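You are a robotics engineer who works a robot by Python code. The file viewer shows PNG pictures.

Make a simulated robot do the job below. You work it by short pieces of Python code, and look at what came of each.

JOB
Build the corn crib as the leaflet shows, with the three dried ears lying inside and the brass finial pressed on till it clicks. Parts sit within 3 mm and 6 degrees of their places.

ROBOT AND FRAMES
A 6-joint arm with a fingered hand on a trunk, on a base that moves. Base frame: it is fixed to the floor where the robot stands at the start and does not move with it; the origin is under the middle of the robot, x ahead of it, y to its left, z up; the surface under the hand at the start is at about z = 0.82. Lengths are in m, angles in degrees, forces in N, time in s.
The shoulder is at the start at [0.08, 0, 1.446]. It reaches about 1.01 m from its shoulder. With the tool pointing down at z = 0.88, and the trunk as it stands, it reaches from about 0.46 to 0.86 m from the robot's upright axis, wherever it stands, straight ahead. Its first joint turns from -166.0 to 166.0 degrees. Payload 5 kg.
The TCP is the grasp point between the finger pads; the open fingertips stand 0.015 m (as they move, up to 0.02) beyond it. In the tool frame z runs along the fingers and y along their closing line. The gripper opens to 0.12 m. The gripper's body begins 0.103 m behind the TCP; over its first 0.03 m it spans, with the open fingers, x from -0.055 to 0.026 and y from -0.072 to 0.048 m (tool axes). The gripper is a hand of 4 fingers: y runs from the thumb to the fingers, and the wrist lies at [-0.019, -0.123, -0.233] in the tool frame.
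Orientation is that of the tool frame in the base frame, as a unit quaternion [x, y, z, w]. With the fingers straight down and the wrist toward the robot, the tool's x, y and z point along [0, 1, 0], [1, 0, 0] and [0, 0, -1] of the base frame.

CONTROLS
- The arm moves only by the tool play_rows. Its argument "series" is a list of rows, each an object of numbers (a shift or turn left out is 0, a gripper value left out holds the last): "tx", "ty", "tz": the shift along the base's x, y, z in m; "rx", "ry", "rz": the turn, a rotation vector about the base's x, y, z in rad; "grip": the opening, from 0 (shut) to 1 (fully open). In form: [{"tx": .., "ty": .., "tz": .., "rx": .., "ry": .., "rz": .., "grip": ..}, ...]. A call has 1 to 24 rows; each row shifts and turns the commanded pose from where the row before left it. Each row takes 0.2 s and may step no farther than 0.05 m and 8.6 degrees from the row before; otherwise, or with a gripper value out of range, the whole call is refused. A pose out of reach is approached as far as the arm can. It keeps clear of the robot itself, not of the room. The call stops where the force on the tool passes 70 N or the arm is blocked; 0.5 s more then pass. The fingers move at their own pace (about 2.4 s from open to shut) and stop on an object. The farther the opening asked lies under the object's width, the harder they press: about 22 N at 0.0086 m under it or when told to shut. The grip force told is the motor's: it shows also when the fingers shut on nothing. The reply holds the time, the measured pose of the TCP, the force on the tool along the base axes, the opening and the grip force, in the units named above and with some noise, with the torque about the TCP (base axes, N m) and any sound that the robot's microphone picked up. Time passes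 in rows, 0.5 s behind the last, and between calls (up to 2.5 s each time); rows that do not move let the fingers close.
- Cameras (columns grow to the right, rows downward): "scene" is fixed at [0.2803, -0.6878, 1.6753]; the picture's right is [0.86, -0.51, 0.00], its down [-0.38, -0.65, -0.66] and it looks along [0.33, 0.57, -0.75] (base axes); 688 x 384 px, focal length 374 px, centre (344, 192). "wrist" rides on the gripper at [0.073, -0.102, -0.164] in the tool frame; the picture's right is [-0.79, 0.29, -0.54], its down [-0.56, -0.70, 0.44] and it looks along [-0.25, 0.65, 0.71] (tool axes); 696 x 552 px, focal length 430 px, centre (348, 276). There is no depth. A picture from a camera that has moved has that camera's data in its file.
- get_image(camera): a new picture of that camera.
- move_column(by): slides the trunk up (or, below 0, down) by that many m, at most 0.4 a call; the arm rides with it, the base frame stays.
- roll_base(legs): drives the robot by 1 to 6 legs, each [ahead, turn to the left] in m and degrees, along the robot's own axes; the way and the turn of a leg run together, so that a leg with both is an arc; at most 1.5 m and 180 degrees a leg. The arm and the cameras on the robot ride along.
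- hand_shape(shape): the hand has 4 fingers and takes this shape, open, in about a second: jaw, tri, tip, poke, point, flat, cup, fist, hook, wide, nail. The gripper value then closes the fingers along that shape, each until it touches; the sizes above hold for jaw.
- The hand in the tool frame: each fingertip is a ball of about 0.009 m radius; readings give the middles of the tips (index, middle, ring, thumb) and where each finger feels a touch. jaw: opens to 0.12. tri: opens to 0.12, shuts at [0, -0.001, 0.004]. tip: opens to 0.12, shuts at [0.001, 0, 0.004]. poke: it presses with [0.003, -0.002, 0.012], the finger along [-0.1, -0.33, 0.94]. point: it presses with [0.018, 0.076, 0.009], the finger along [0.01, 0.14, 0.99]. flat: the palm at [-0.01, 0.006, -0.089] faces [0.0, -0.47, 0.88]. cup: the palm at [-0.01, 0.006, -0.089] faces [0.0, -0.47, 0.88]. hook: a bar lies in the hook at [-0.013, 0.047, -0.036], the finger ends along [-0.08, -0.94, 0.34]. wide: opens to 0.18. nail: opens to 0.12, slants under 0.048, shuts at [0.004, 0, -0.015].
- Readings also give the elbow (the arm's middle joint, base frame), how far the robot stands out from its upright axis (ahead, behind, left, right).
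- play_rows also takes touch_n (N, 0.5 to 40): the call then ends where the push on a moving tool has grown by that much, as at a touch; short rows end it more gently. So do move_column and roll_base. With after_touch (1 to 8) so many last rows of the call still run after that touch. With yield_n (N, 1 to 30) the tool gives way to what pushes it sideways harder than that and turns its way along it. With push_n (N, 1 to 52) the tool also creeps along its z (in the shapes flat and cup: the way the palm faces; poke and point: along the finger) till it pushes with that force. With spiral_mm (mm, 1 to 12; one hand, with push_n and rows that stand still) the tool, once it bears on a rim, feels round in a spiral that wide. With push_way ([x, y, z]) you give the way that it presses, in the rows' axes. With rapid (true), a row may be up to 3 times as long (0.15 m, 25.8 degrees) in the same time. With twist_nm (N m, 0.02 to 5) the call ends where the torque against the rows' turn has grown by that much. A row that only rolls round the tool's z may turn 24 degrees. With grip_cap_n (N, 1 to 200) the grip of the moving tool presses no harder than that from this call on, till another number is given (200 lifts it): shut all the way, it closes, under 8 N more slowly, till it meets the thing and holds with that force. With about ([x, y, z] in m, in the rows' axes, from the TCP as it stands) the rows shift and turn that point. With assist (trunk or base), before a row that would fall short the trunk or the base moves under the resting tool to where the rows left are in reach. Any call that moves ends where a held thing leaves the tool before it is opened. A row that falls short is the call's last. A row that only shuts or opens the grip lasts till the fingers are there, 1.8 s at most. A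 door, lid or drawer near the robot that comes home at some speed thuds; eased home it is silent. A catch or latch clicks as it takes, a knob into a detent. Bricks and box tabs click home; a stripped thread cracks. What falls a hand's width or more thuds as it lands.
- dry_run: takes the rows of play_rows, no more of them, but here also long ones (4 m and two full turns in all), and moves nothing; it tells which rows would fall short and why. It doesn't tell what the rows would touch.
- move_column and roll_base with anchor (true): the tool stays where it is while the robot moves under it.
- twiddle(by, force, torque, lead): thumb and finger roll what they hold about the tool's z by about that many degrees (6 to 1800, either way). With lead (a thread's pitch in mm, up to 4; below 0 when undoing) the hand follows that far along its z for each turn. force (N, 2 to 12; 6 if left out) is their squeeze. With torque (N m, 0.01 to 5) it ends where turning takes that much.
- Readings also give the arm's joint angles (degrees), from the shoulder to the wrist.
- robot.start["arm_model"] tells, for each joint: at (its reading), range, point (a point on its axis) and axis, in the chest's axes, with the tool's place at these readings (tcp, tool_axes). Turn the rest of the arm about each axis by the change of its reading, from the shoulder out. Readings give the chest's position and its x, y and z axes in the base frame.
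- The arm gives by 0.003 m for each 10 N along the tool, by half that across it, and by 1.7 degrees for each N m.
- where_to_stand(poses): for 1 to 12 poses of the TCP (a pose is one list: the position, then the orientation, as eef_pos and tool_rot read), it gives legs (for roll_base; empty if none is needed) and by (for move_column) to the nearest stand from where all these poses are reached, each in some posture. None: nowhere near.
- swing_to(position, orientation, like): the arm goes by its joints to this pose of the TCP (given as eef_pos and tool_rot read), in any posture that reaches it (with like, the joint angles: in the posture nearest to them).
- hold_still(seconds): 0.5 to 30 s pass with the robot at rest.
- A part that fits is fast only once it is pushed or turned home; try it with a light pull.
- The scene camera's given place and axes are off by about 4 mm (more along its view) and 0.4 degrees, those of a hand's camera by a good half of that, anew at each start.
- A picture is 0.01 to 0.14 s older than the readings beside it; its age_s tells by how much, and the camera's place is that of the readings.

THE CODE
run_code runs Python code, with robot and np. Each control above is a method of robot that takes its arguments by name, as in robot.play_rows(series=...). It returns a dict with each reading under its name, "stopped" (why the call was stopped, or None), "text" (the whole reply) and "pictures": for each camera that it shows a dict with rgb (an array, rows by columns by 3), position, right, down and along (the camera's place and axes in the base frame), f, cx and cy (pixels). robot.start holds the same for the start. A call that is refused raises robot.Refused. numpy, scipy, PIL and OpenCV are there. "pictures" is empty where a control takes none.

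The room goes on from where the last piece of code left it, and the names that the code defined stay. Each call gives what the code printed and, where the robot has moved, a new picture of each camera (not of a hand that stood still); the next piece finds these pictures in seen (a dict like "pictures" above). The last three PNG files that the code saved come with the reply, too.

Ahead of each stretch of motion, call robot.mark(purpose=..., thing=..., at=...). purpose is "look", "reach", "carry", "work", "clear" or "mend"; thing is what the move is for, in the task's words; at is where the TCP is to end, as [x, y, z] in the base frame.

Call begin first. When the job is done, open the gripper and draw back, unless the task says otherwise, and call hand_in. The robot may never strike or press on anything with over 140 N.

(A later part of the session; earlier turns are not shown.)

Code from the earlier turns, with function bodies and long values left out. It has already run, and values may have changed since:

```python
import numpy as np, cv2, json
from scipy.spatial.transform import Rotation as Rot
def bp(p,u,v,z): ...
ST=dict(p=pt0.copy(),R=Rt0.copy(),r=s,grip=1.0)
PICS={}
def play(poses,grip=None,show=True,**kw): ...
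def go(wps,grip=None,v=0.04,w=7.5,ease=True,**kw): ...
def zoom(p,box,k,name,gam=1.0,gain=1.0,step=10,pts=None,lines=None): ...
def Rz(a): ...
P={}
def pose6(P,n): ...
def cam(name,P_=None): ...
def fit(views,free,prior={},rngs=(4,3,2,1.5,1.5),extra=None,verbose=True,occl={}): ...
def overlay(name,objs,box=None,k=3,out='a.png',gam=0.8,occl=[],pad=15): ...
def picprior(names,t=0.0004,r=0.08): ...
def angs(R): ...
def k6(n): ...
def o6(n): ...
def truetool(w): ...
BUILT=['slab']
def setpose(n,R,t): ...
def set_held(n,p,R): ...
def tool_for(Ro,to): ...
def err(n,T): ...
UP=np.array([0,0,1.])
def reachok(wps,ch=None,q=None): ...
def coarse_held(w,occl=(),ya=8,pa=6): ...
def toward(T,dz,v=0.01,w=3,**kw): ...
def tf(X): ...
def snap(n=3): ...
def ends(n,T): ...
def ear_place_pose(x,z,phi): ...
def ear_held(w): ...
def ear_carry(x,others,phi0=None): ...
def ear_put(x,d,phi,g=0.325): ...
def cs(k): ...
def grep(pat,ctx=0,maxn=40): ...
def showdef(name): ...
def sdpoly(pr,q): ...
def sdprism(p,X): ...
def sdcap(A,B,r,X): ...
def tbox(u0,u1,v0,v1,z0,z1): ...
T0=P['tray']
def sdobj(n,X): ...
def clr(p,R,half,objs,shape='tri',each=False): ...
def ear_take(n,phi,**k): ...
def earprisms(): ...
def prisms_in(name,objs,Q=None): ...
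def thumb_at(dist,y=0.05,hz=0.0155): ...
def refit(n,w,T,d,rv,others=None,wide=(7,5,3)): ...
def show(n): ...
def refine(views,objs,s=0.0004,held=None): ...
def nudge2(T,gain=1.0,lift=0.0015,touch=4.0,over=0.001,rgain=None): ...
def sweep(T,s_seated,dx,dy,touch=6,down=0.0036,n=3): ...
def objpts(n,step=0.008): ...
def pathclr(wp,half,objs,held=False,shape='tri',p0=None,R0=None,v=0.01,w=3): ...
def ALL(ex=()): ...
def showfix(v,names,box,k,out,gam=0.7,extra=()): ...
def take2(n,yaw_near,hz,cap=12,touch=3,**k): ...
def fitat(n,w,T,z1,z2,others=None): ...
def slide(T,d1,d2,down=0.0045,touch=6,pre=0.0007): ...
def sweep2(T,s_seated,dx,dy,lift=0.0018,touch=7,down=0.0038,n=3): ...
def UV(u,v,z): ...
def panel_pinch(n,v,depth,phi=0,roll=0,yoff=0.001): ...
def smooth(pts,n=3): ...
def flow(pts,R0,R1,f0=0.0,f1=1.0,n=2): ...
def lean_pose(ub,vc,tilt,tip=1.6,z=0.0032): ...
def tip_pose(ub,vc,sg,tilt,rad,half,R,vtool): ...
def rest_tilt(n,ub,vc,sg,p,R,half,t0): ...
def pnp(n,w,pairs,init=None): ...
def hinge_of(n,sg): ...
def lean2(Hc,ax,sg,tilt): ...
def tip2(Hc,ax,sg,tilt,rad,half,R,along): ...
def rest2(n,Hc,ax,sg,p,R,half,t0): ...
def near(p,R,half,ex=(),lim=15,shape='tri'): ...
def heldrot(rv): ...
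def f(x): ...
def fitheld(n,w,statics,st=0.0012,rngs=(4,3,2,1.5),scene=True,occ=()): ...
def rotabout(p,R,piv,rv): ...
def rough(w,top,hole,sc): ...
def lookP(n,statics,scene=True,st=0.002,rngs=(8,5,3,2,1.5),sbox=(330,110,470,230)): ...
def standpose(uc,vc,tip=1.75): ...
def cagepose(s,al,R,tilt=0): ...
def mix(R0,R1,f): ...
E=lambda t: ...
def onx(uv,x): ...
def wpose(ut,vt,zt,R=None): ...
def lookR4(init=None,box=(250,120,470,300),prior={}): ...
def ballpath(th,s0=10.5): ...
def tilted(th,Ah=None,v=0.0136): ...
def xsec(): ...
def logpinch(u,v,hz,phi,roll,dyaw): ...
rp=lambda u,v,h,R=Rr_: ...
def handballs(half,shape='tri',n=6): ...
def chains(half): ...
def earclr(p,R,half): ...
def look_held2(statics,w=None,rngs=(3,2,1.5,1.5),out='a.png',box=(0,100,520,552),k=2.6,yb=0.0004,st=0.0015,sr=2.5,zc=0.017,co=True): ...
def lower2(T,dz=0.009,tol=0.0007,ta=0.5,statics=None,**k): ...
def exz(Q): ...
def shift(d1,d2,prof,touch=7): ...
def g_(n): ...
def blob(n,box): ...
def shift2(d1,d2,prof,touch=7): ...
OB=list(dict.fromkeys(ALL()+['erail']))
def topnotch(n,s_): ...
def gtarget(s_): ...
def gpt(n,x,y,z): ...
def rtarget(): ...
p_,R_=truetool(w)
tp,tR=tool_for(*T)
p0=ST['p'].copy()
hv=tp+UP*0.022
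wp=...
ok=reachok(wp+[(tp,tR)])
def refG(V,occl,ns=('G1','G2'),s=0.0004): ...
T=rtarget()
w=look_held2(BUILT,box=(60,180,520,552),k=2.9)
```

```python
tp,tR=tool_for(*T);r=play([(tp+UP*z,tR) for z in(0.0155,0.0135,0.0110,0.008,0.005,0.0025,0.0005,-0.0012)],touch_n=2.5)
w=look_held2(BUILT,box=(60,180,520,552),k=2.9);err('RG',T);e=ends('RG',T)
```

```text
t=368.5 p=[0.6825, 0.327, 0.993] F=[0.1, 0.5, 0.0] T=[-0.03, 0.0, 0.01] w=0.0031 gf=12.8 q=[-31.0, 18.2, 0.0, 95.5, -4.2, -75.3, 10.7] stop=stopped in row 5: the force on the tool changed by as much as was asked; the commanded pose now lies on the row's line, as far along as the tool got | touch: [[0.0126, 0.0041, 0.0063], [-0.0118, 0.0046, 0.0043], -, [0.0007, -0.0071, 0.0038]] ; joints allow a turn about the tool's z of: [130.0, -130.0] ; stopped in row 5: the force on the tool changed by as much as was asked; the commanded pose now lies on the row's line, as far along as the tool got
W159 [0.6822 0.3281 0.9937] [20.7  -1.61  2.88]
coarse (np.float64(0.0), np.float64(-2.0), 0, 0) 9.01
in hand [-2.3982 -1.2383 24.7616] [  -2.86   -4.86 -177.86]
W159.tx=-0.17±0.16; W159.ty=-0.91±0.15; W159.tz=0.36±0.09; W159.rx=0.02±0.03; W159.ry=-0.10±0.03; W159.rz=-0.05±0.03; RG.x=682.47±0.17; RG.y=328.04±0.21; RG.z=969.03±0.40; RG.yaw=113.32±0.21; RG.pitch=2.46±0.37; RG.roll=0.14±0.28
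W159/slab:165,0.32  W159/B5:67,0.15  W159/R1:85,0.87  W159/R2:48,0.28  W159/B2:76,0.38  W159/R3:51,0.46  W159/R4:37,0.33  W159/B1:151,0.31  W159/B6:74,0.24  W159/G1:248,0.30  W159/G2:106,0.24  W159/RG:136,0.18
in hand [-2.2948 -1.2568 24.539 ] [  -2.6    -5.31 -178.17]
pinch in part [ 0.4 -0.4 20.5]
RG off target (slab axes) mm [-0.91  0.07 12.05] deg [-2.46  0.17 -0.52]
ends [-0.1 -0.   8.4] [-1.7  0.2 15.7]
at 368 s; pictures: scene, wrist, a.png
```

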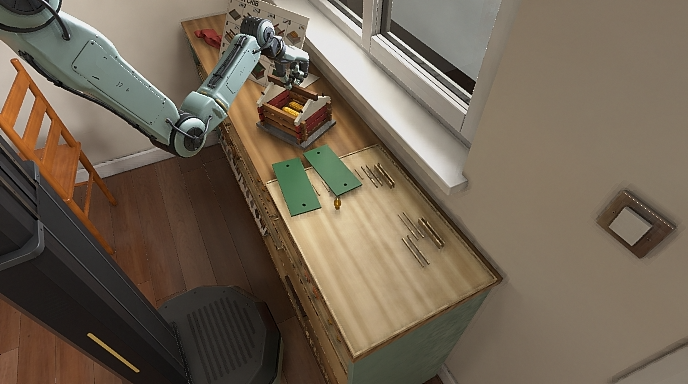

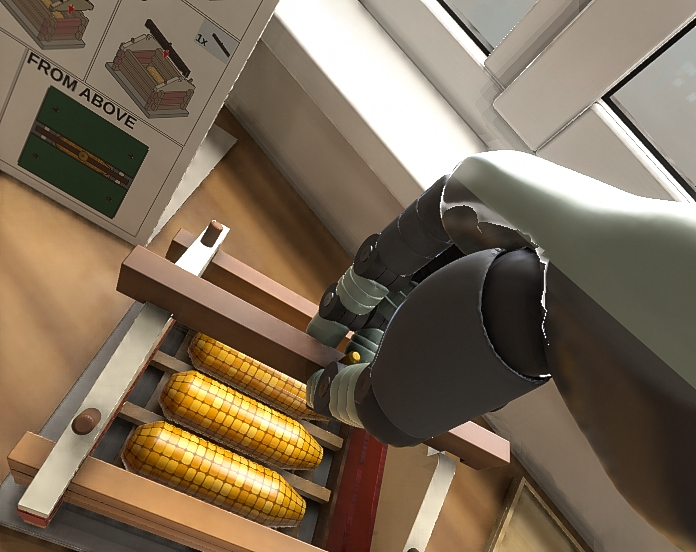

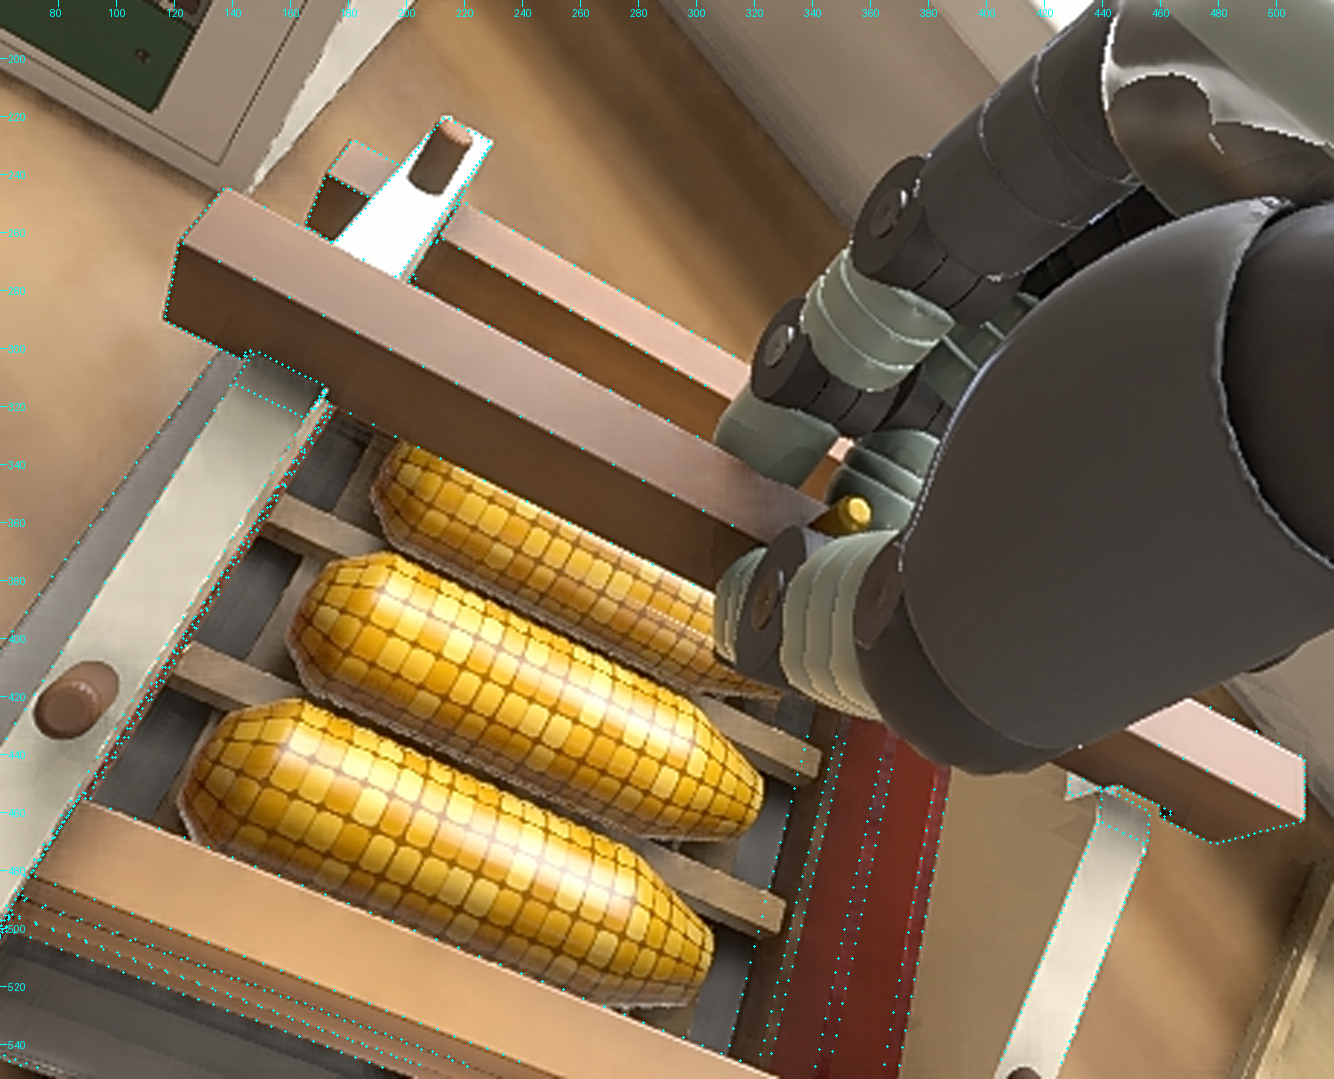

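```python
zoom(PICS[w],(410,425,490,490),14,'a.png',gam=0.75);overlay(w,BUILT+['RG'],box=(410,425,490,490),k=14,out='b.png');zoom(PICS['W158'],(410,425,490,490),14,'c.png',gam=0.75)
```

```text
at 368 s; pictures: a.png, b.png, c.png
```

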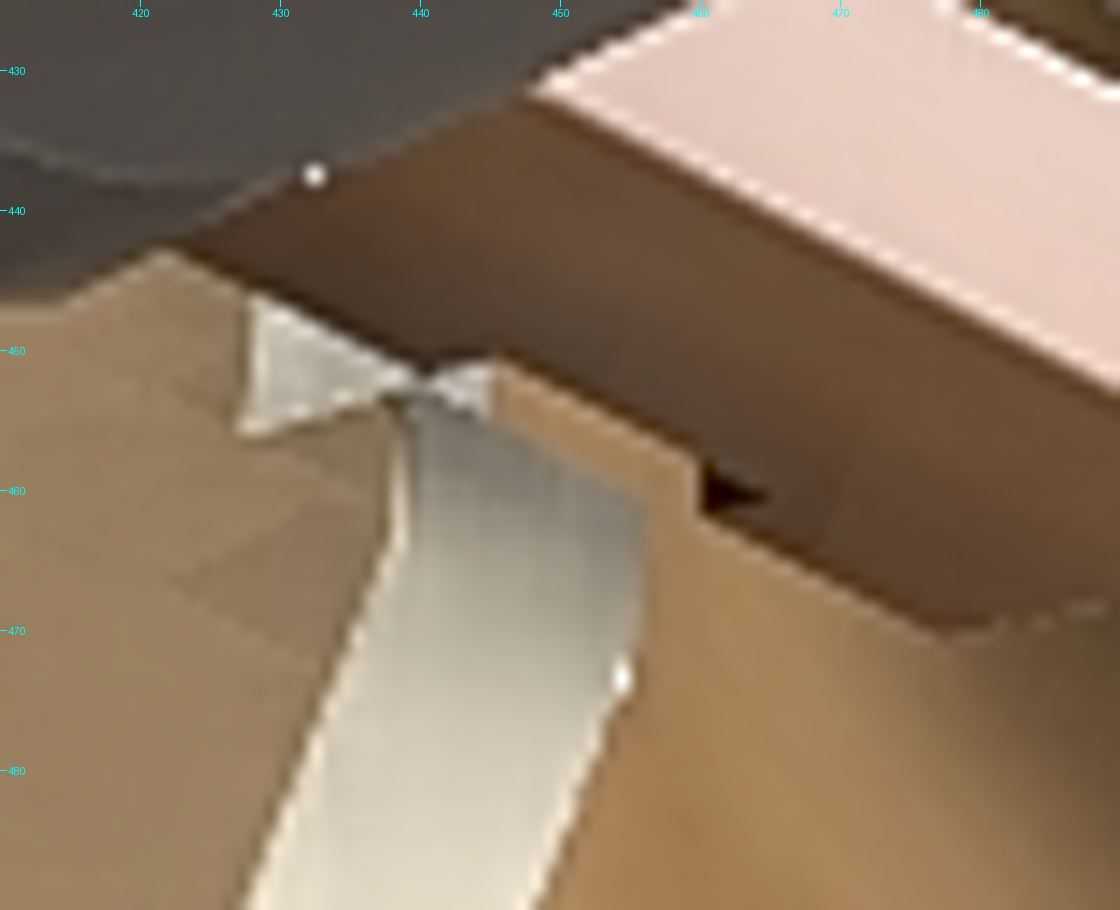

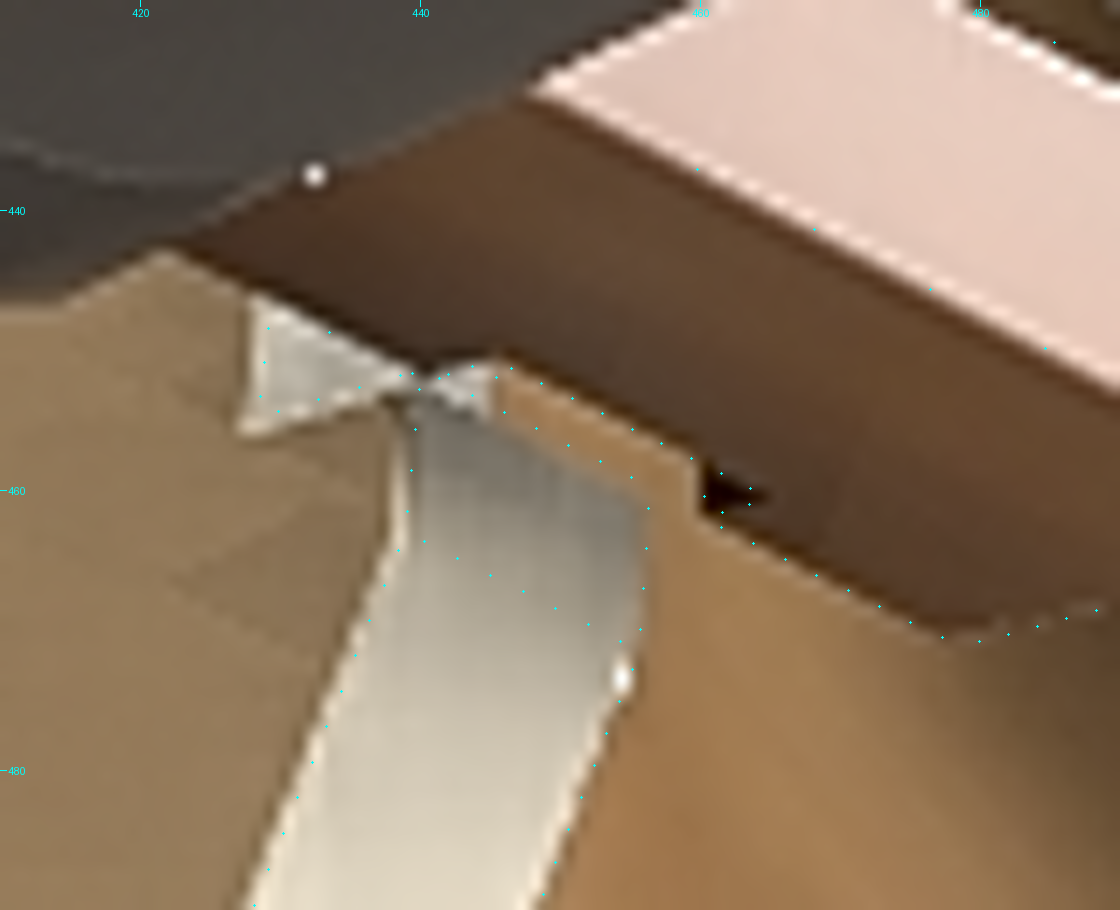

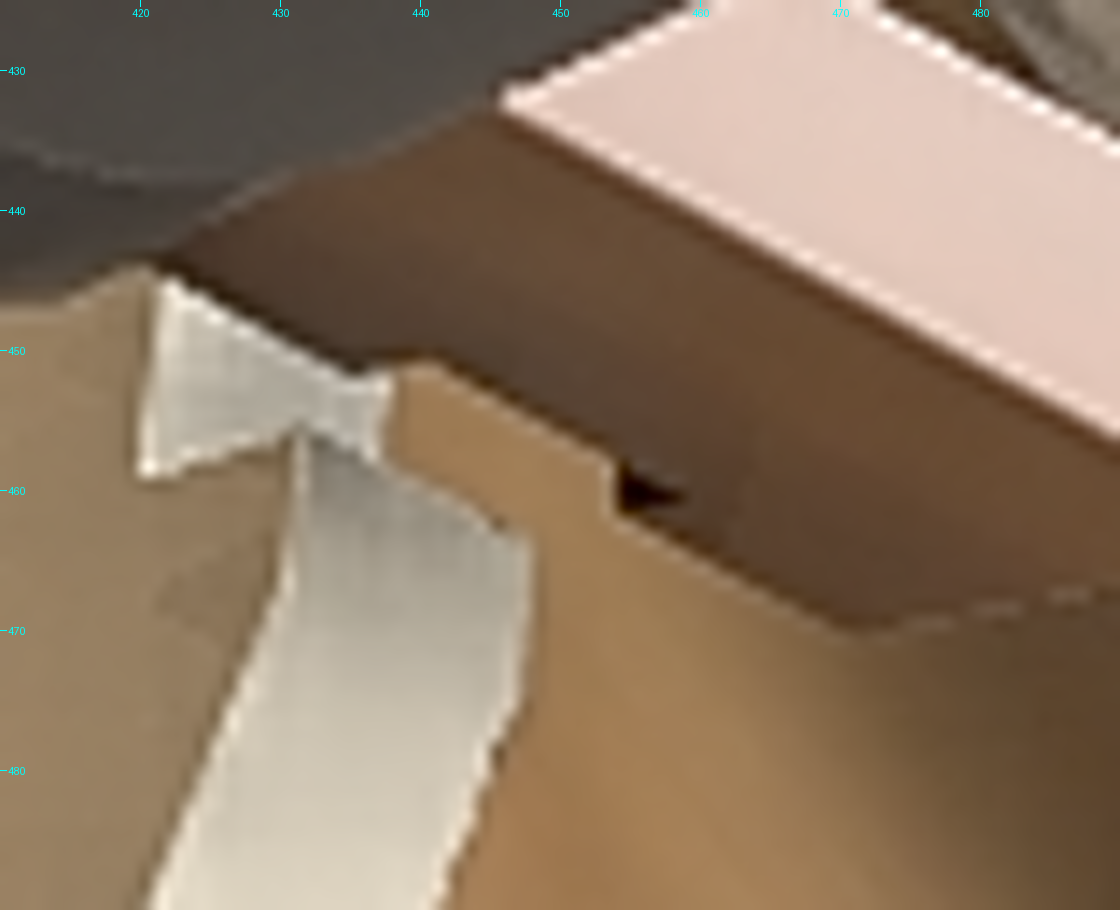

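```python
Rs,ts=pose6(P,'slab');c=cam(w);zt=P['G2.z']+P['gzt']
for nm,(u,v) in dict(beam_in=(440.3,451.8),beam_out=(460,461.8),g_in=(438.3,453.3),g_out=(455.5,461.2),g_in2=(438.3,464.5),g_out2=(454.5,473)).items(): print(nm,((bp(c,u,v,zt)-ts)@Rs*1000).round(2))
print('notch bottom',((bp(c,427.3,456,P['G2.z']+P['gnz'])-ts)@Rs*1000).round(2))
overlay(w,BUILT+['RG'],box=(120,280,200,345),k=14,out='a.png');overlay('W157',BUILT,box=(400,425,480,490),k=14,out='b.png');overlay('W154',BUILT,box=(270,345,350,410),k=14,out='c.png')
```

```text
beam_in [ -7.73 -79.59 132.68]
beam_out [ -7.73 -93.72 132.68]
g_in [ -9.06 -78.33 132.68]
g_out [ -8.63 -90.53 132.68]
g_in2 [-14.86 -79.01 132.68]
g_out2 [-15.09 -90.36 132.68]
notch bottom [ -8.5  -78.67 122.81]
at 368 s; pictures: a.png, b.png, c.png
```

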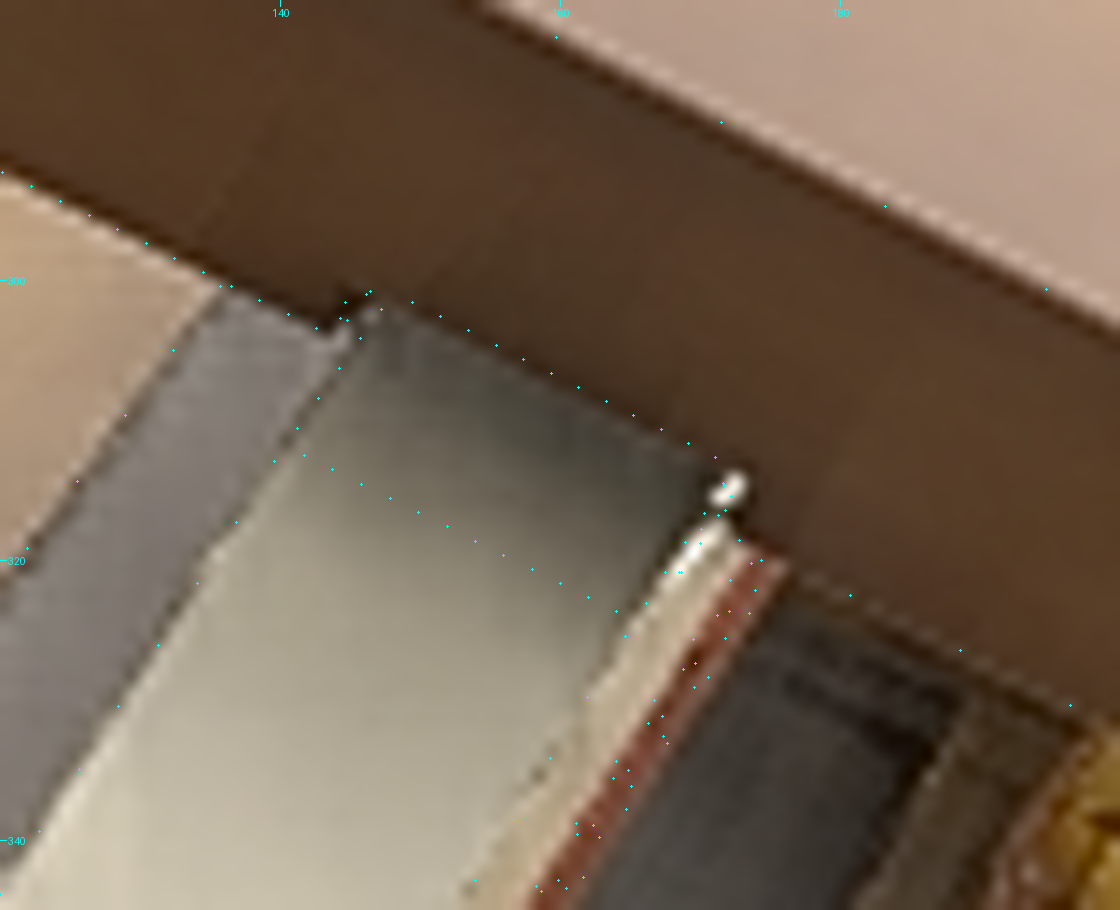

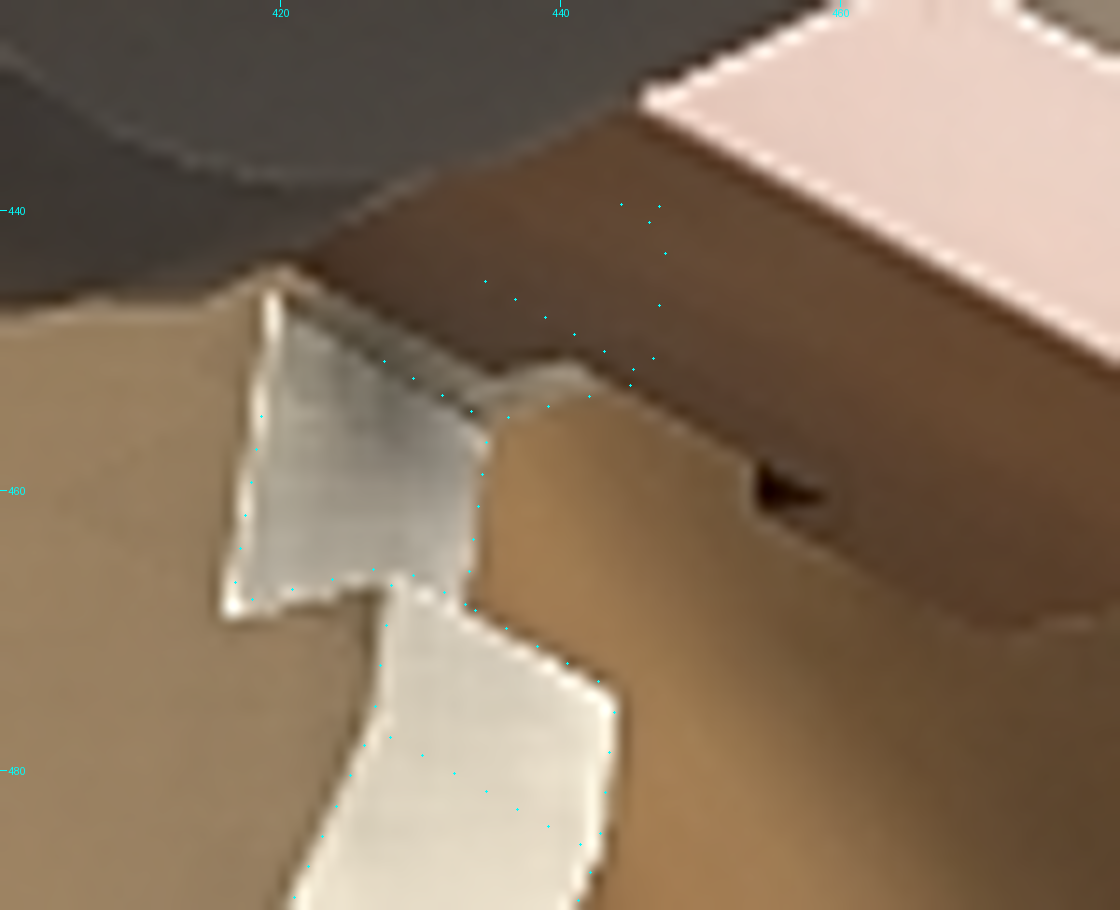

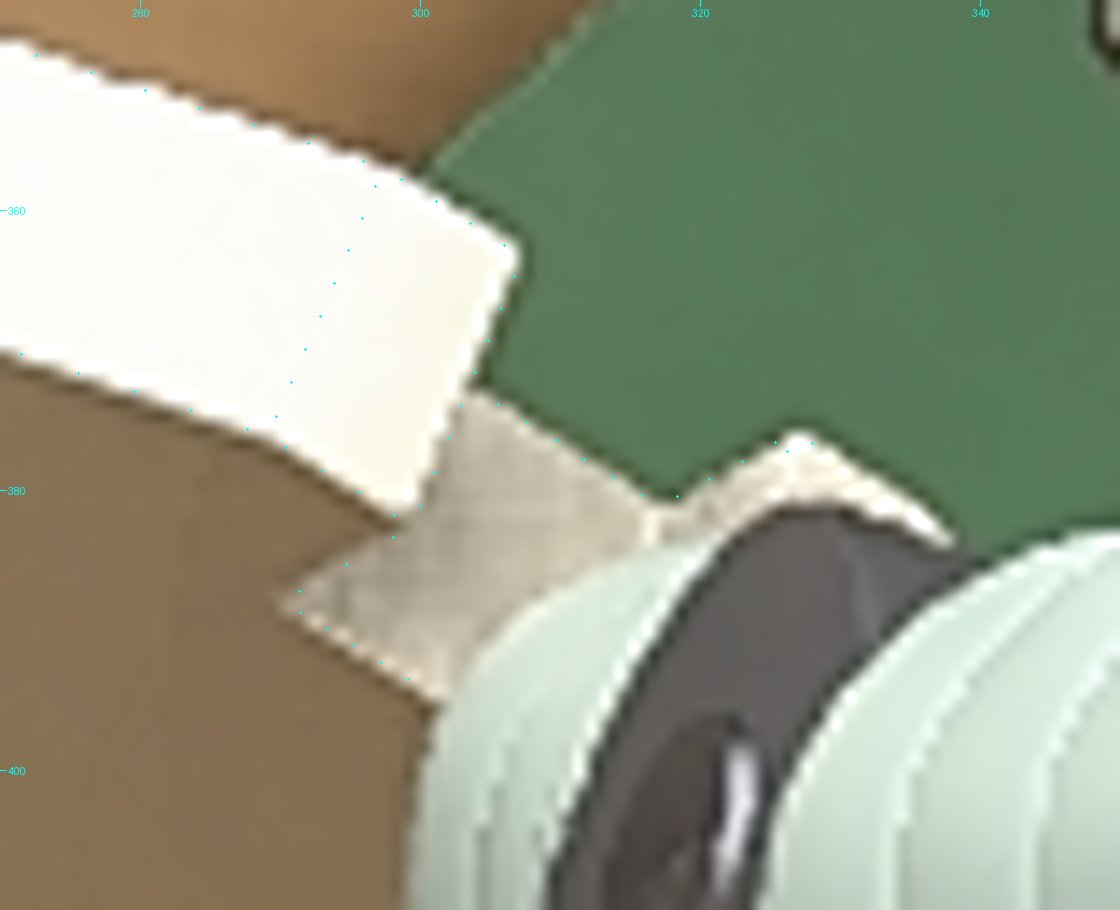

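```python
r=shift2((0,0.2),(1.0,0.2),[(1,0,-0.6),(1,-0.3,-2.8),(1,-1.2,-5.8),(1,-2.8,-9.5),(1,-5.5,-12.8),(1,-8.0,-15.3),(1,-9.4,-16.7)],touch=3.5)
P['gnw']=0.0134
w=look_held2(BUILT,box=(60,180,520,552),k=2.9);err('RG',T);e=ends('RG',T)
```

```text
t=370.0 p=[0.6835, 0.3267, 0.9902] F=[0.6, -0.1, 0.1] T=[-0.04, 0.0, -0.04] w=0.0024 gf=13.3 q=[-29.9, 17.8, 0.0, 95.3, -1.8, -74.4, 10.4] stop=stopped in row 5: the force on the tool changed by as much as was asked; the commanded pose now lies on the row's line, as far along as the tool got | touch: [[0.0118, 0.0041, 0.0058], [-0.0112, 0.0047, 0.0056], -, [0.0009, -0.0071, 0.0045]] ; joints allow a turn about the tool's z of: [130.0, -120.0] ; stopped in row 5: the force on the tool changed by as much as was asked; the commanded pose now lies on the row's line, as far along as the tool got
W160 [0.6828 0.3279 0.9906] [20.83 -1.53  5.03]
coarse (np.float64(1.0), np.float64(-5.0), 0.001, 0) 8.83
in hand [-3.01   -1.327  24.2627] [  -1.63  -10.3  -177.93]
W160.tx=0.28±0.15; W160.ty=-0.22±0.15; W160.tz=0.59±0.08; W160.rx=0.01±0.03; W160.ry=-0.08±0.03; W160.rz=-0.04±0.02; RG.x=682.89±0.13; RG.y=327.03±0.25; RG.z=966.05±0.35; RG.yaw=112.63±0.24; RG.pitch=4.67±0.42; RG.roll=0.94±0.28
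W160/slab:179,0.38  W160/B5:64,0.29  W160/R1:94,0.24  W160/R2:46,0.21  W160/B3:4,0.53  W160/B2:73,0.25  W160/R3:68,0.60  W160/R4:37,0.35  W160/B1:145,0.30  W160/B6:87,0.18  W160/G1:237,0.17  W160/G2:102,0.28  W160/RG:135,0.15
in hand [-2.9741 -1.4727 24.0419] [  -1.87   -9.69 -177.4 ]
pinch in part [-0.4 -0.4 20.1]
RG off target (slab axes) mm [-0.95 -1.02  9.07] deg [-4.66  1.01 -1.24]
ends [ 0.8 -1.3  2.1] [-2.7 -0.7 16. ]
at 370 s; pictures: scene, wrist, a.png
```

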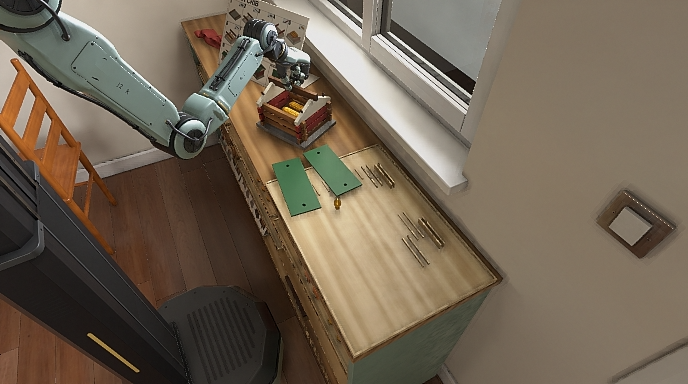

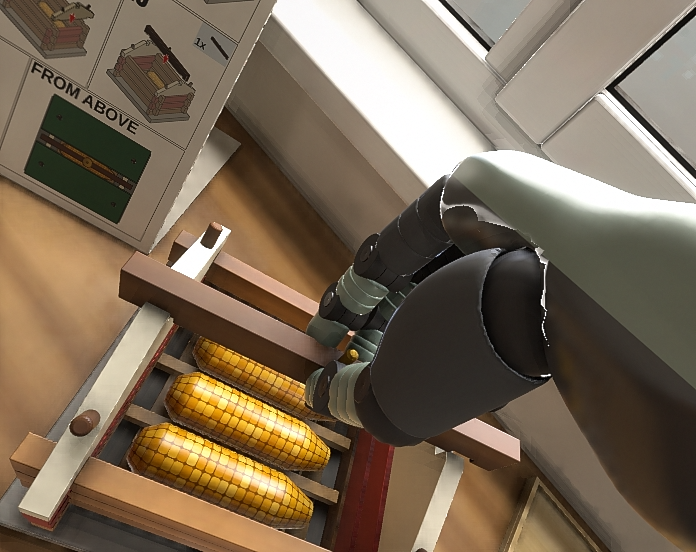

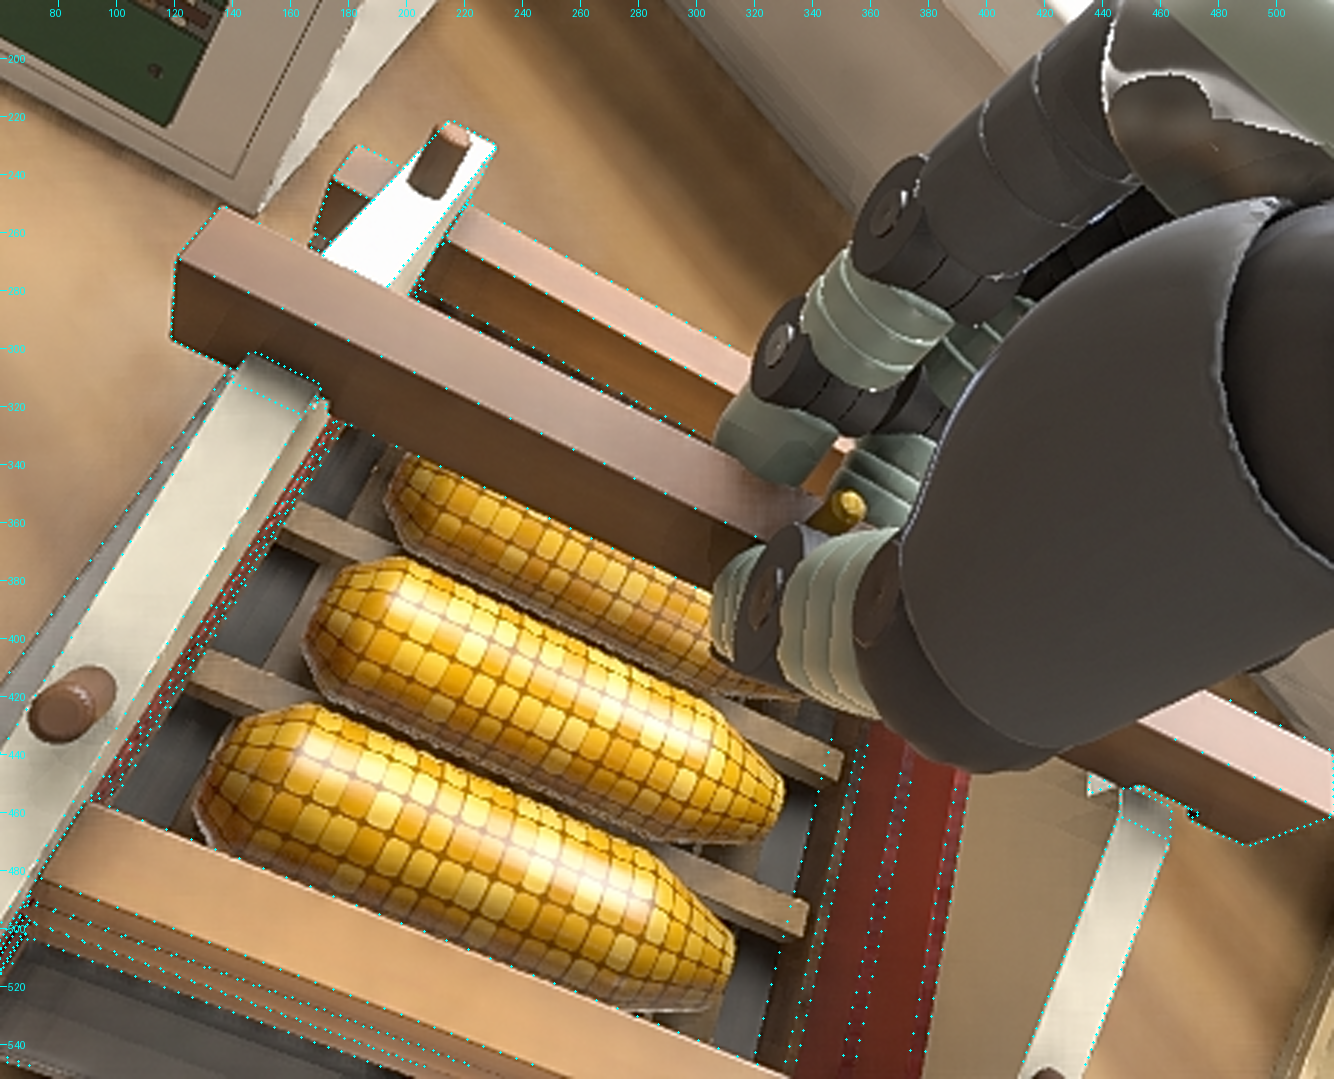

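```python
zoom(PICS[w],(420,425,500,490),14,'a.png',gam=0.75);overlay(w,BUILT+['RG'],box=(420,425,500,490),k=14,out='b.png');zoom(PICS[w],(120,280,200,345),14,'c.png',gam=0.75);print(ST['r']['fingertips'])
```

```text
[[0.0118, 0.01, 0.0055], [-0.0106, 0.0118, 0.0054], [-0.0331, -0.0046, -0.0764], [0.001, -0.0157, 0.0042]]
at 370 s; pictures: a.png, b.png, c.png
```

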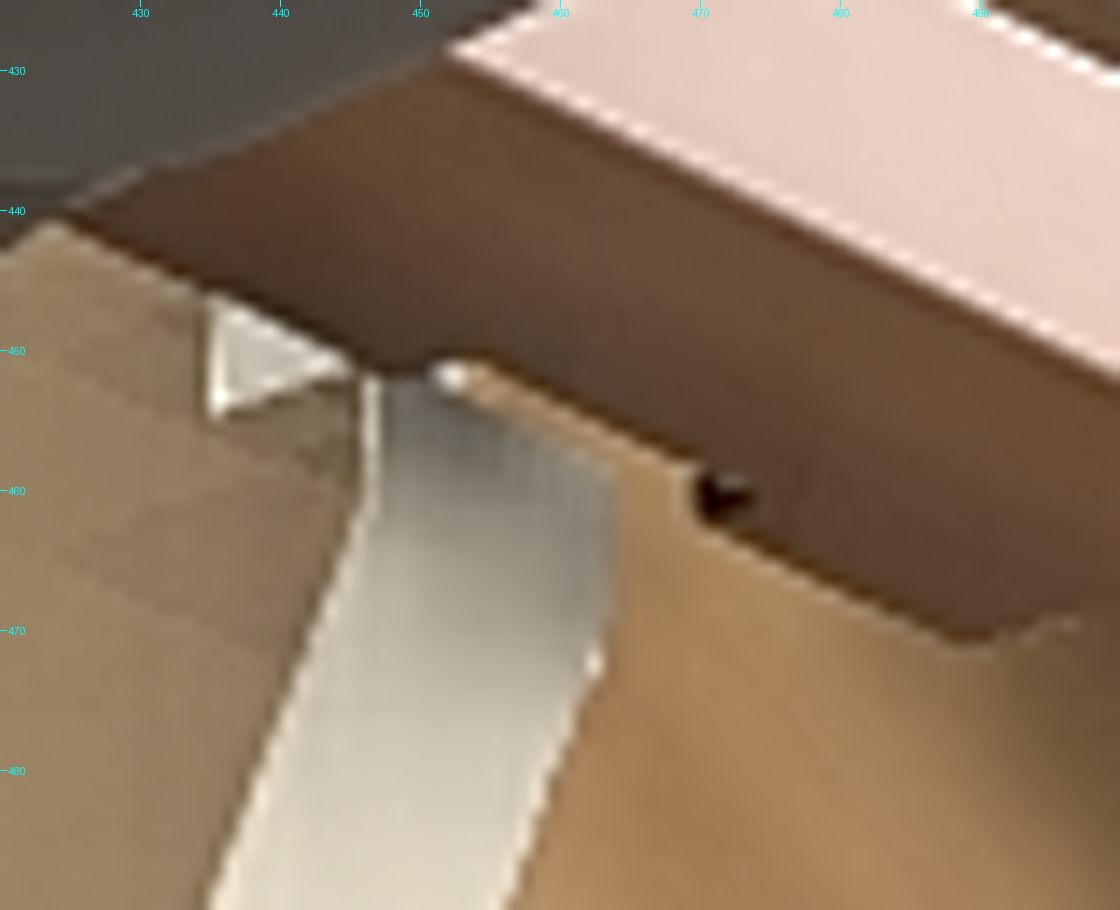

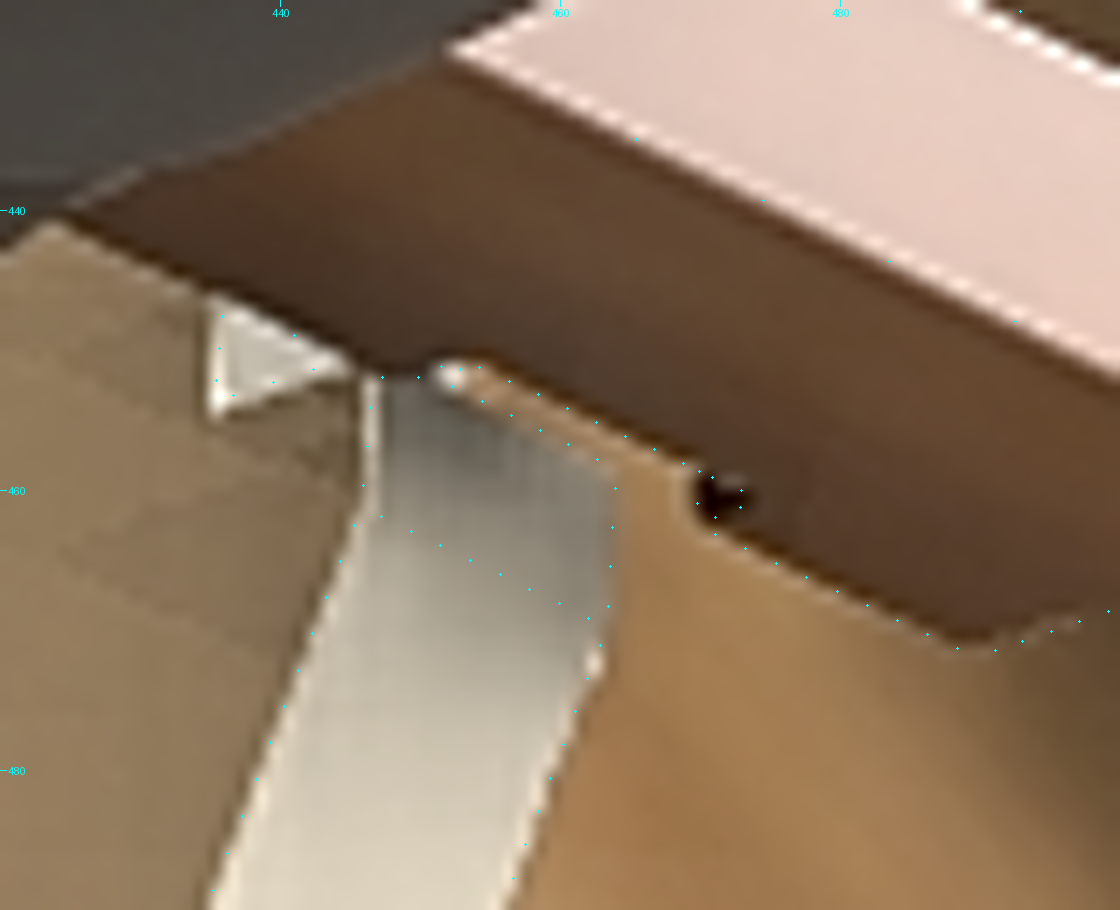

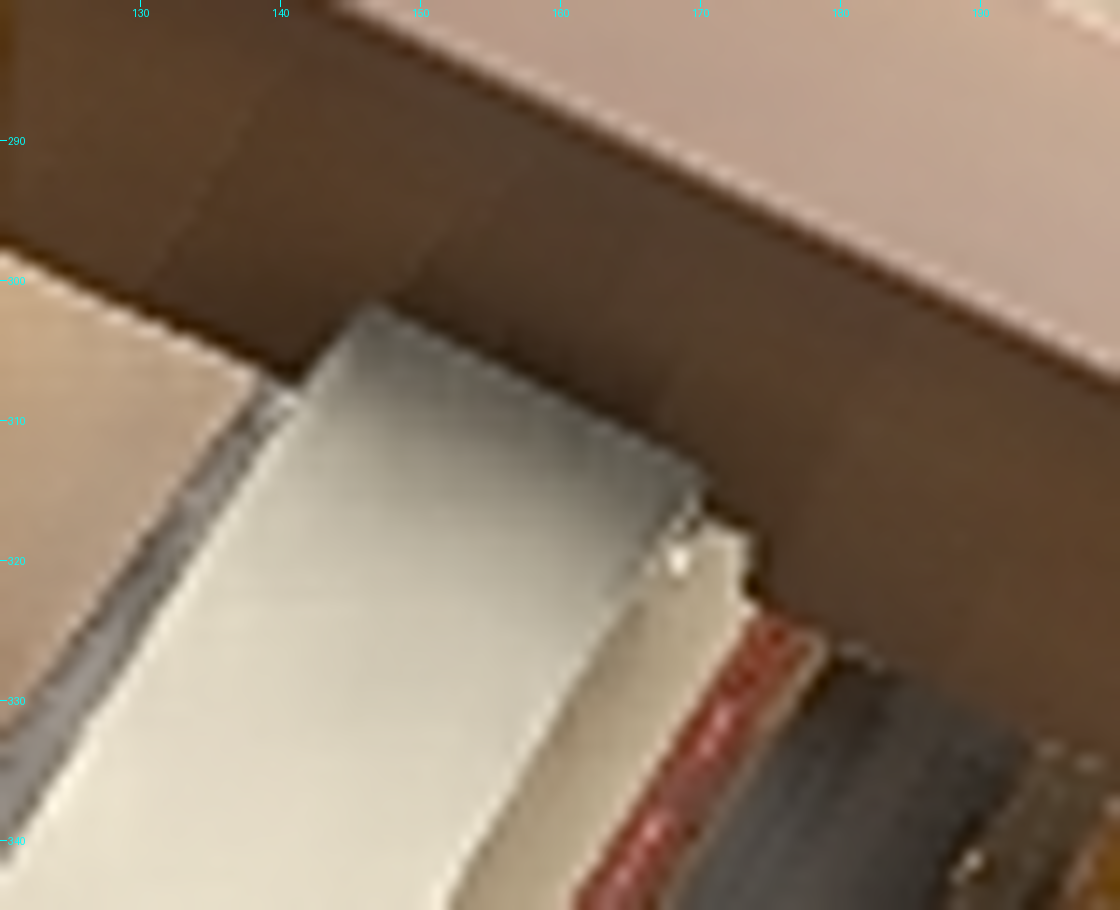

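```python
Ro,to=pose6(P,'RG');piv=to+Ro[:,0]*P['cB'];ps=[]
def swp(dx,dy):
    M=Rz(np.degrees(dx/170));return (piv+M@(ST['p']-piv)+Rs@np.array([0,dy/1000,0]),M@ST['R'])
ps=[swp(dx,dy) for dx,dy in((0.6,0.5),(1.2,1.0),(1.7,1.1),(2.2,1.1),(2.6,1.1),(3.0,1.1),(3.2,1.1),(3.0,1.1),(2.6,1.1),(2.3,1.1))]
print(((ps[6][0]-ST['p'])@Rs*1000).round(2))
robot.mark(purpose='work',thing='ridge beam (eased into the gable notch)',at=tp.tolist())
r=play(ps,push_n=2.5,push_way=[0,0,-1])
w=snap();ST['p'],ST['R']=truetool(w)
w=look_held2(BUILT,w=w,box=(60,180,540,552),k=2.8,sr=5);err('RG',T);e=ends('RG',T)
```

```text
[1.58 1.09 0.  ]
t=372.2 p=[0.6833, 0.3293, 0.9902] F=[-0.4, -0.7, 1.8] T=[-0.09, -0.02, 0.0] w=0.0026 gf=13.3 q=[-29.5, 17.9, 0.0, 94.9, -0.5, -73.9, 9.4] stop=None | touch: [[0.0112, 0.0038, 0.0057], [-0.0114, 0.0042, 0.0029], -, [0.0009, -0.0066, 0.004]] ; joints allow a turn about the tool's z of: [130.0, -120.0]
W161 [0.6829 0.3296 0.9898] [21.74 -1.64  5.4 ]
coarse (np.float64(1.0), np.float64(-1.0), 0, 0) 9.03
in hand [-3.2885 -1.5304 23.987 ] [  -0.88  -10.69 -177.37]
W161.tx=0.47±0.15; W161.ty=0.04±0.14; W161.tz=0.36±0.08; W161.rx=0.06±0.03; W161.ry=-0.11±0.03; W161.rz=-0.02±0.02; RG.x=682.82±0.12; RG.y=328.26±0.28; RG.z=965.49±0.35; RG.yaw=112.68±0.25; RG.pitch=5.33±0.45; RG.roll=1.00±0.28
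W161/slab:181,0.37  W161/B5:62,0.22  W161/R1:94,0.30  W161/R2:45,0.29  W161/B3:3,0.94  W161/B2:70,0.33  W161/R3:69,0.54  W161/R4:39,0.41  W161/B1:145,0.24  W161/B6:84,0.21  W161/G1:239,0.26  W161/G2:104,0.41  W161/RG:135,0.16
in hand [-3.4879 -1.7016 23.909 ] [  -1.01  -10.79 -177.27]
pinch in part [-0.3 -0.6 20.1]
RG off target (slab axes) mm [-0.51  0.13  8.51] deg [-5.31  1.09 -1.2 ]
ends [ 1.2 -0.3  0.6] [-2.2  0.5 16.4]
at 372 s; pictures: scene, wrist, a.png
```

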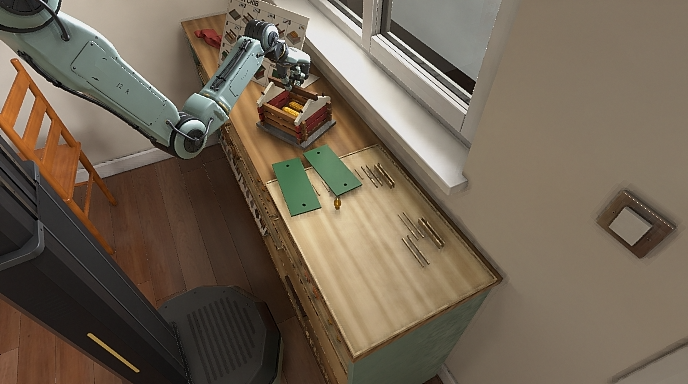

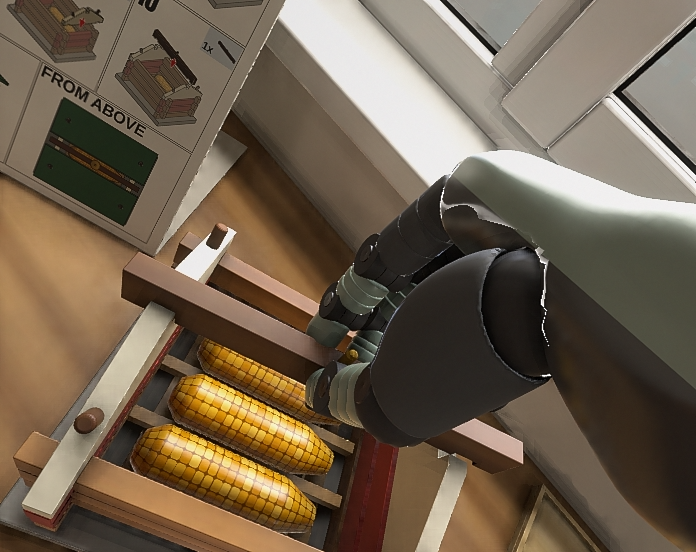

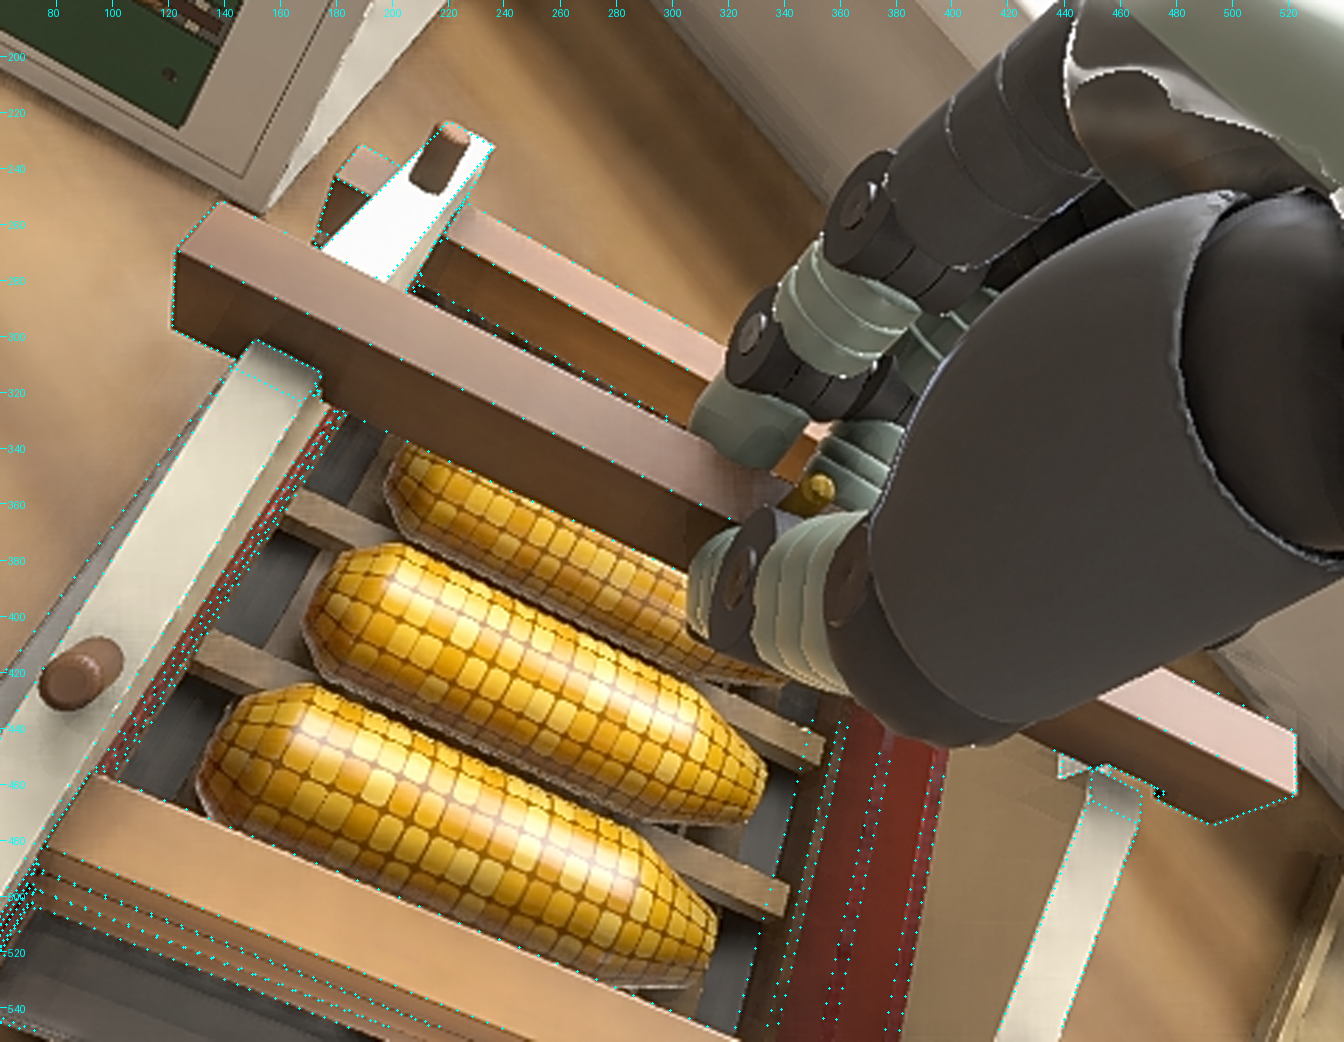

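```python
zoom(PICS[w],(420,425,500,490),14,'a.png',gam=0.75);overlay(w,BUILT+['RG'],box=(420,425,500,490),k=14,out='b.png');zoom(PICS['S'+w[1:]],(255,60,345,130),14,'c.png',gam=0.75);print(ST['r']['fingertips'])
```

```text
[[0.012, 0.0115, 0.0059], [-0.0124, 0.0106, 0.0044], [-0.0331, -0.0046, -0.0764], [0.001, -0.0157, 0.0042]]
at 372 s; pictures: a.png, b.png, c.png
```

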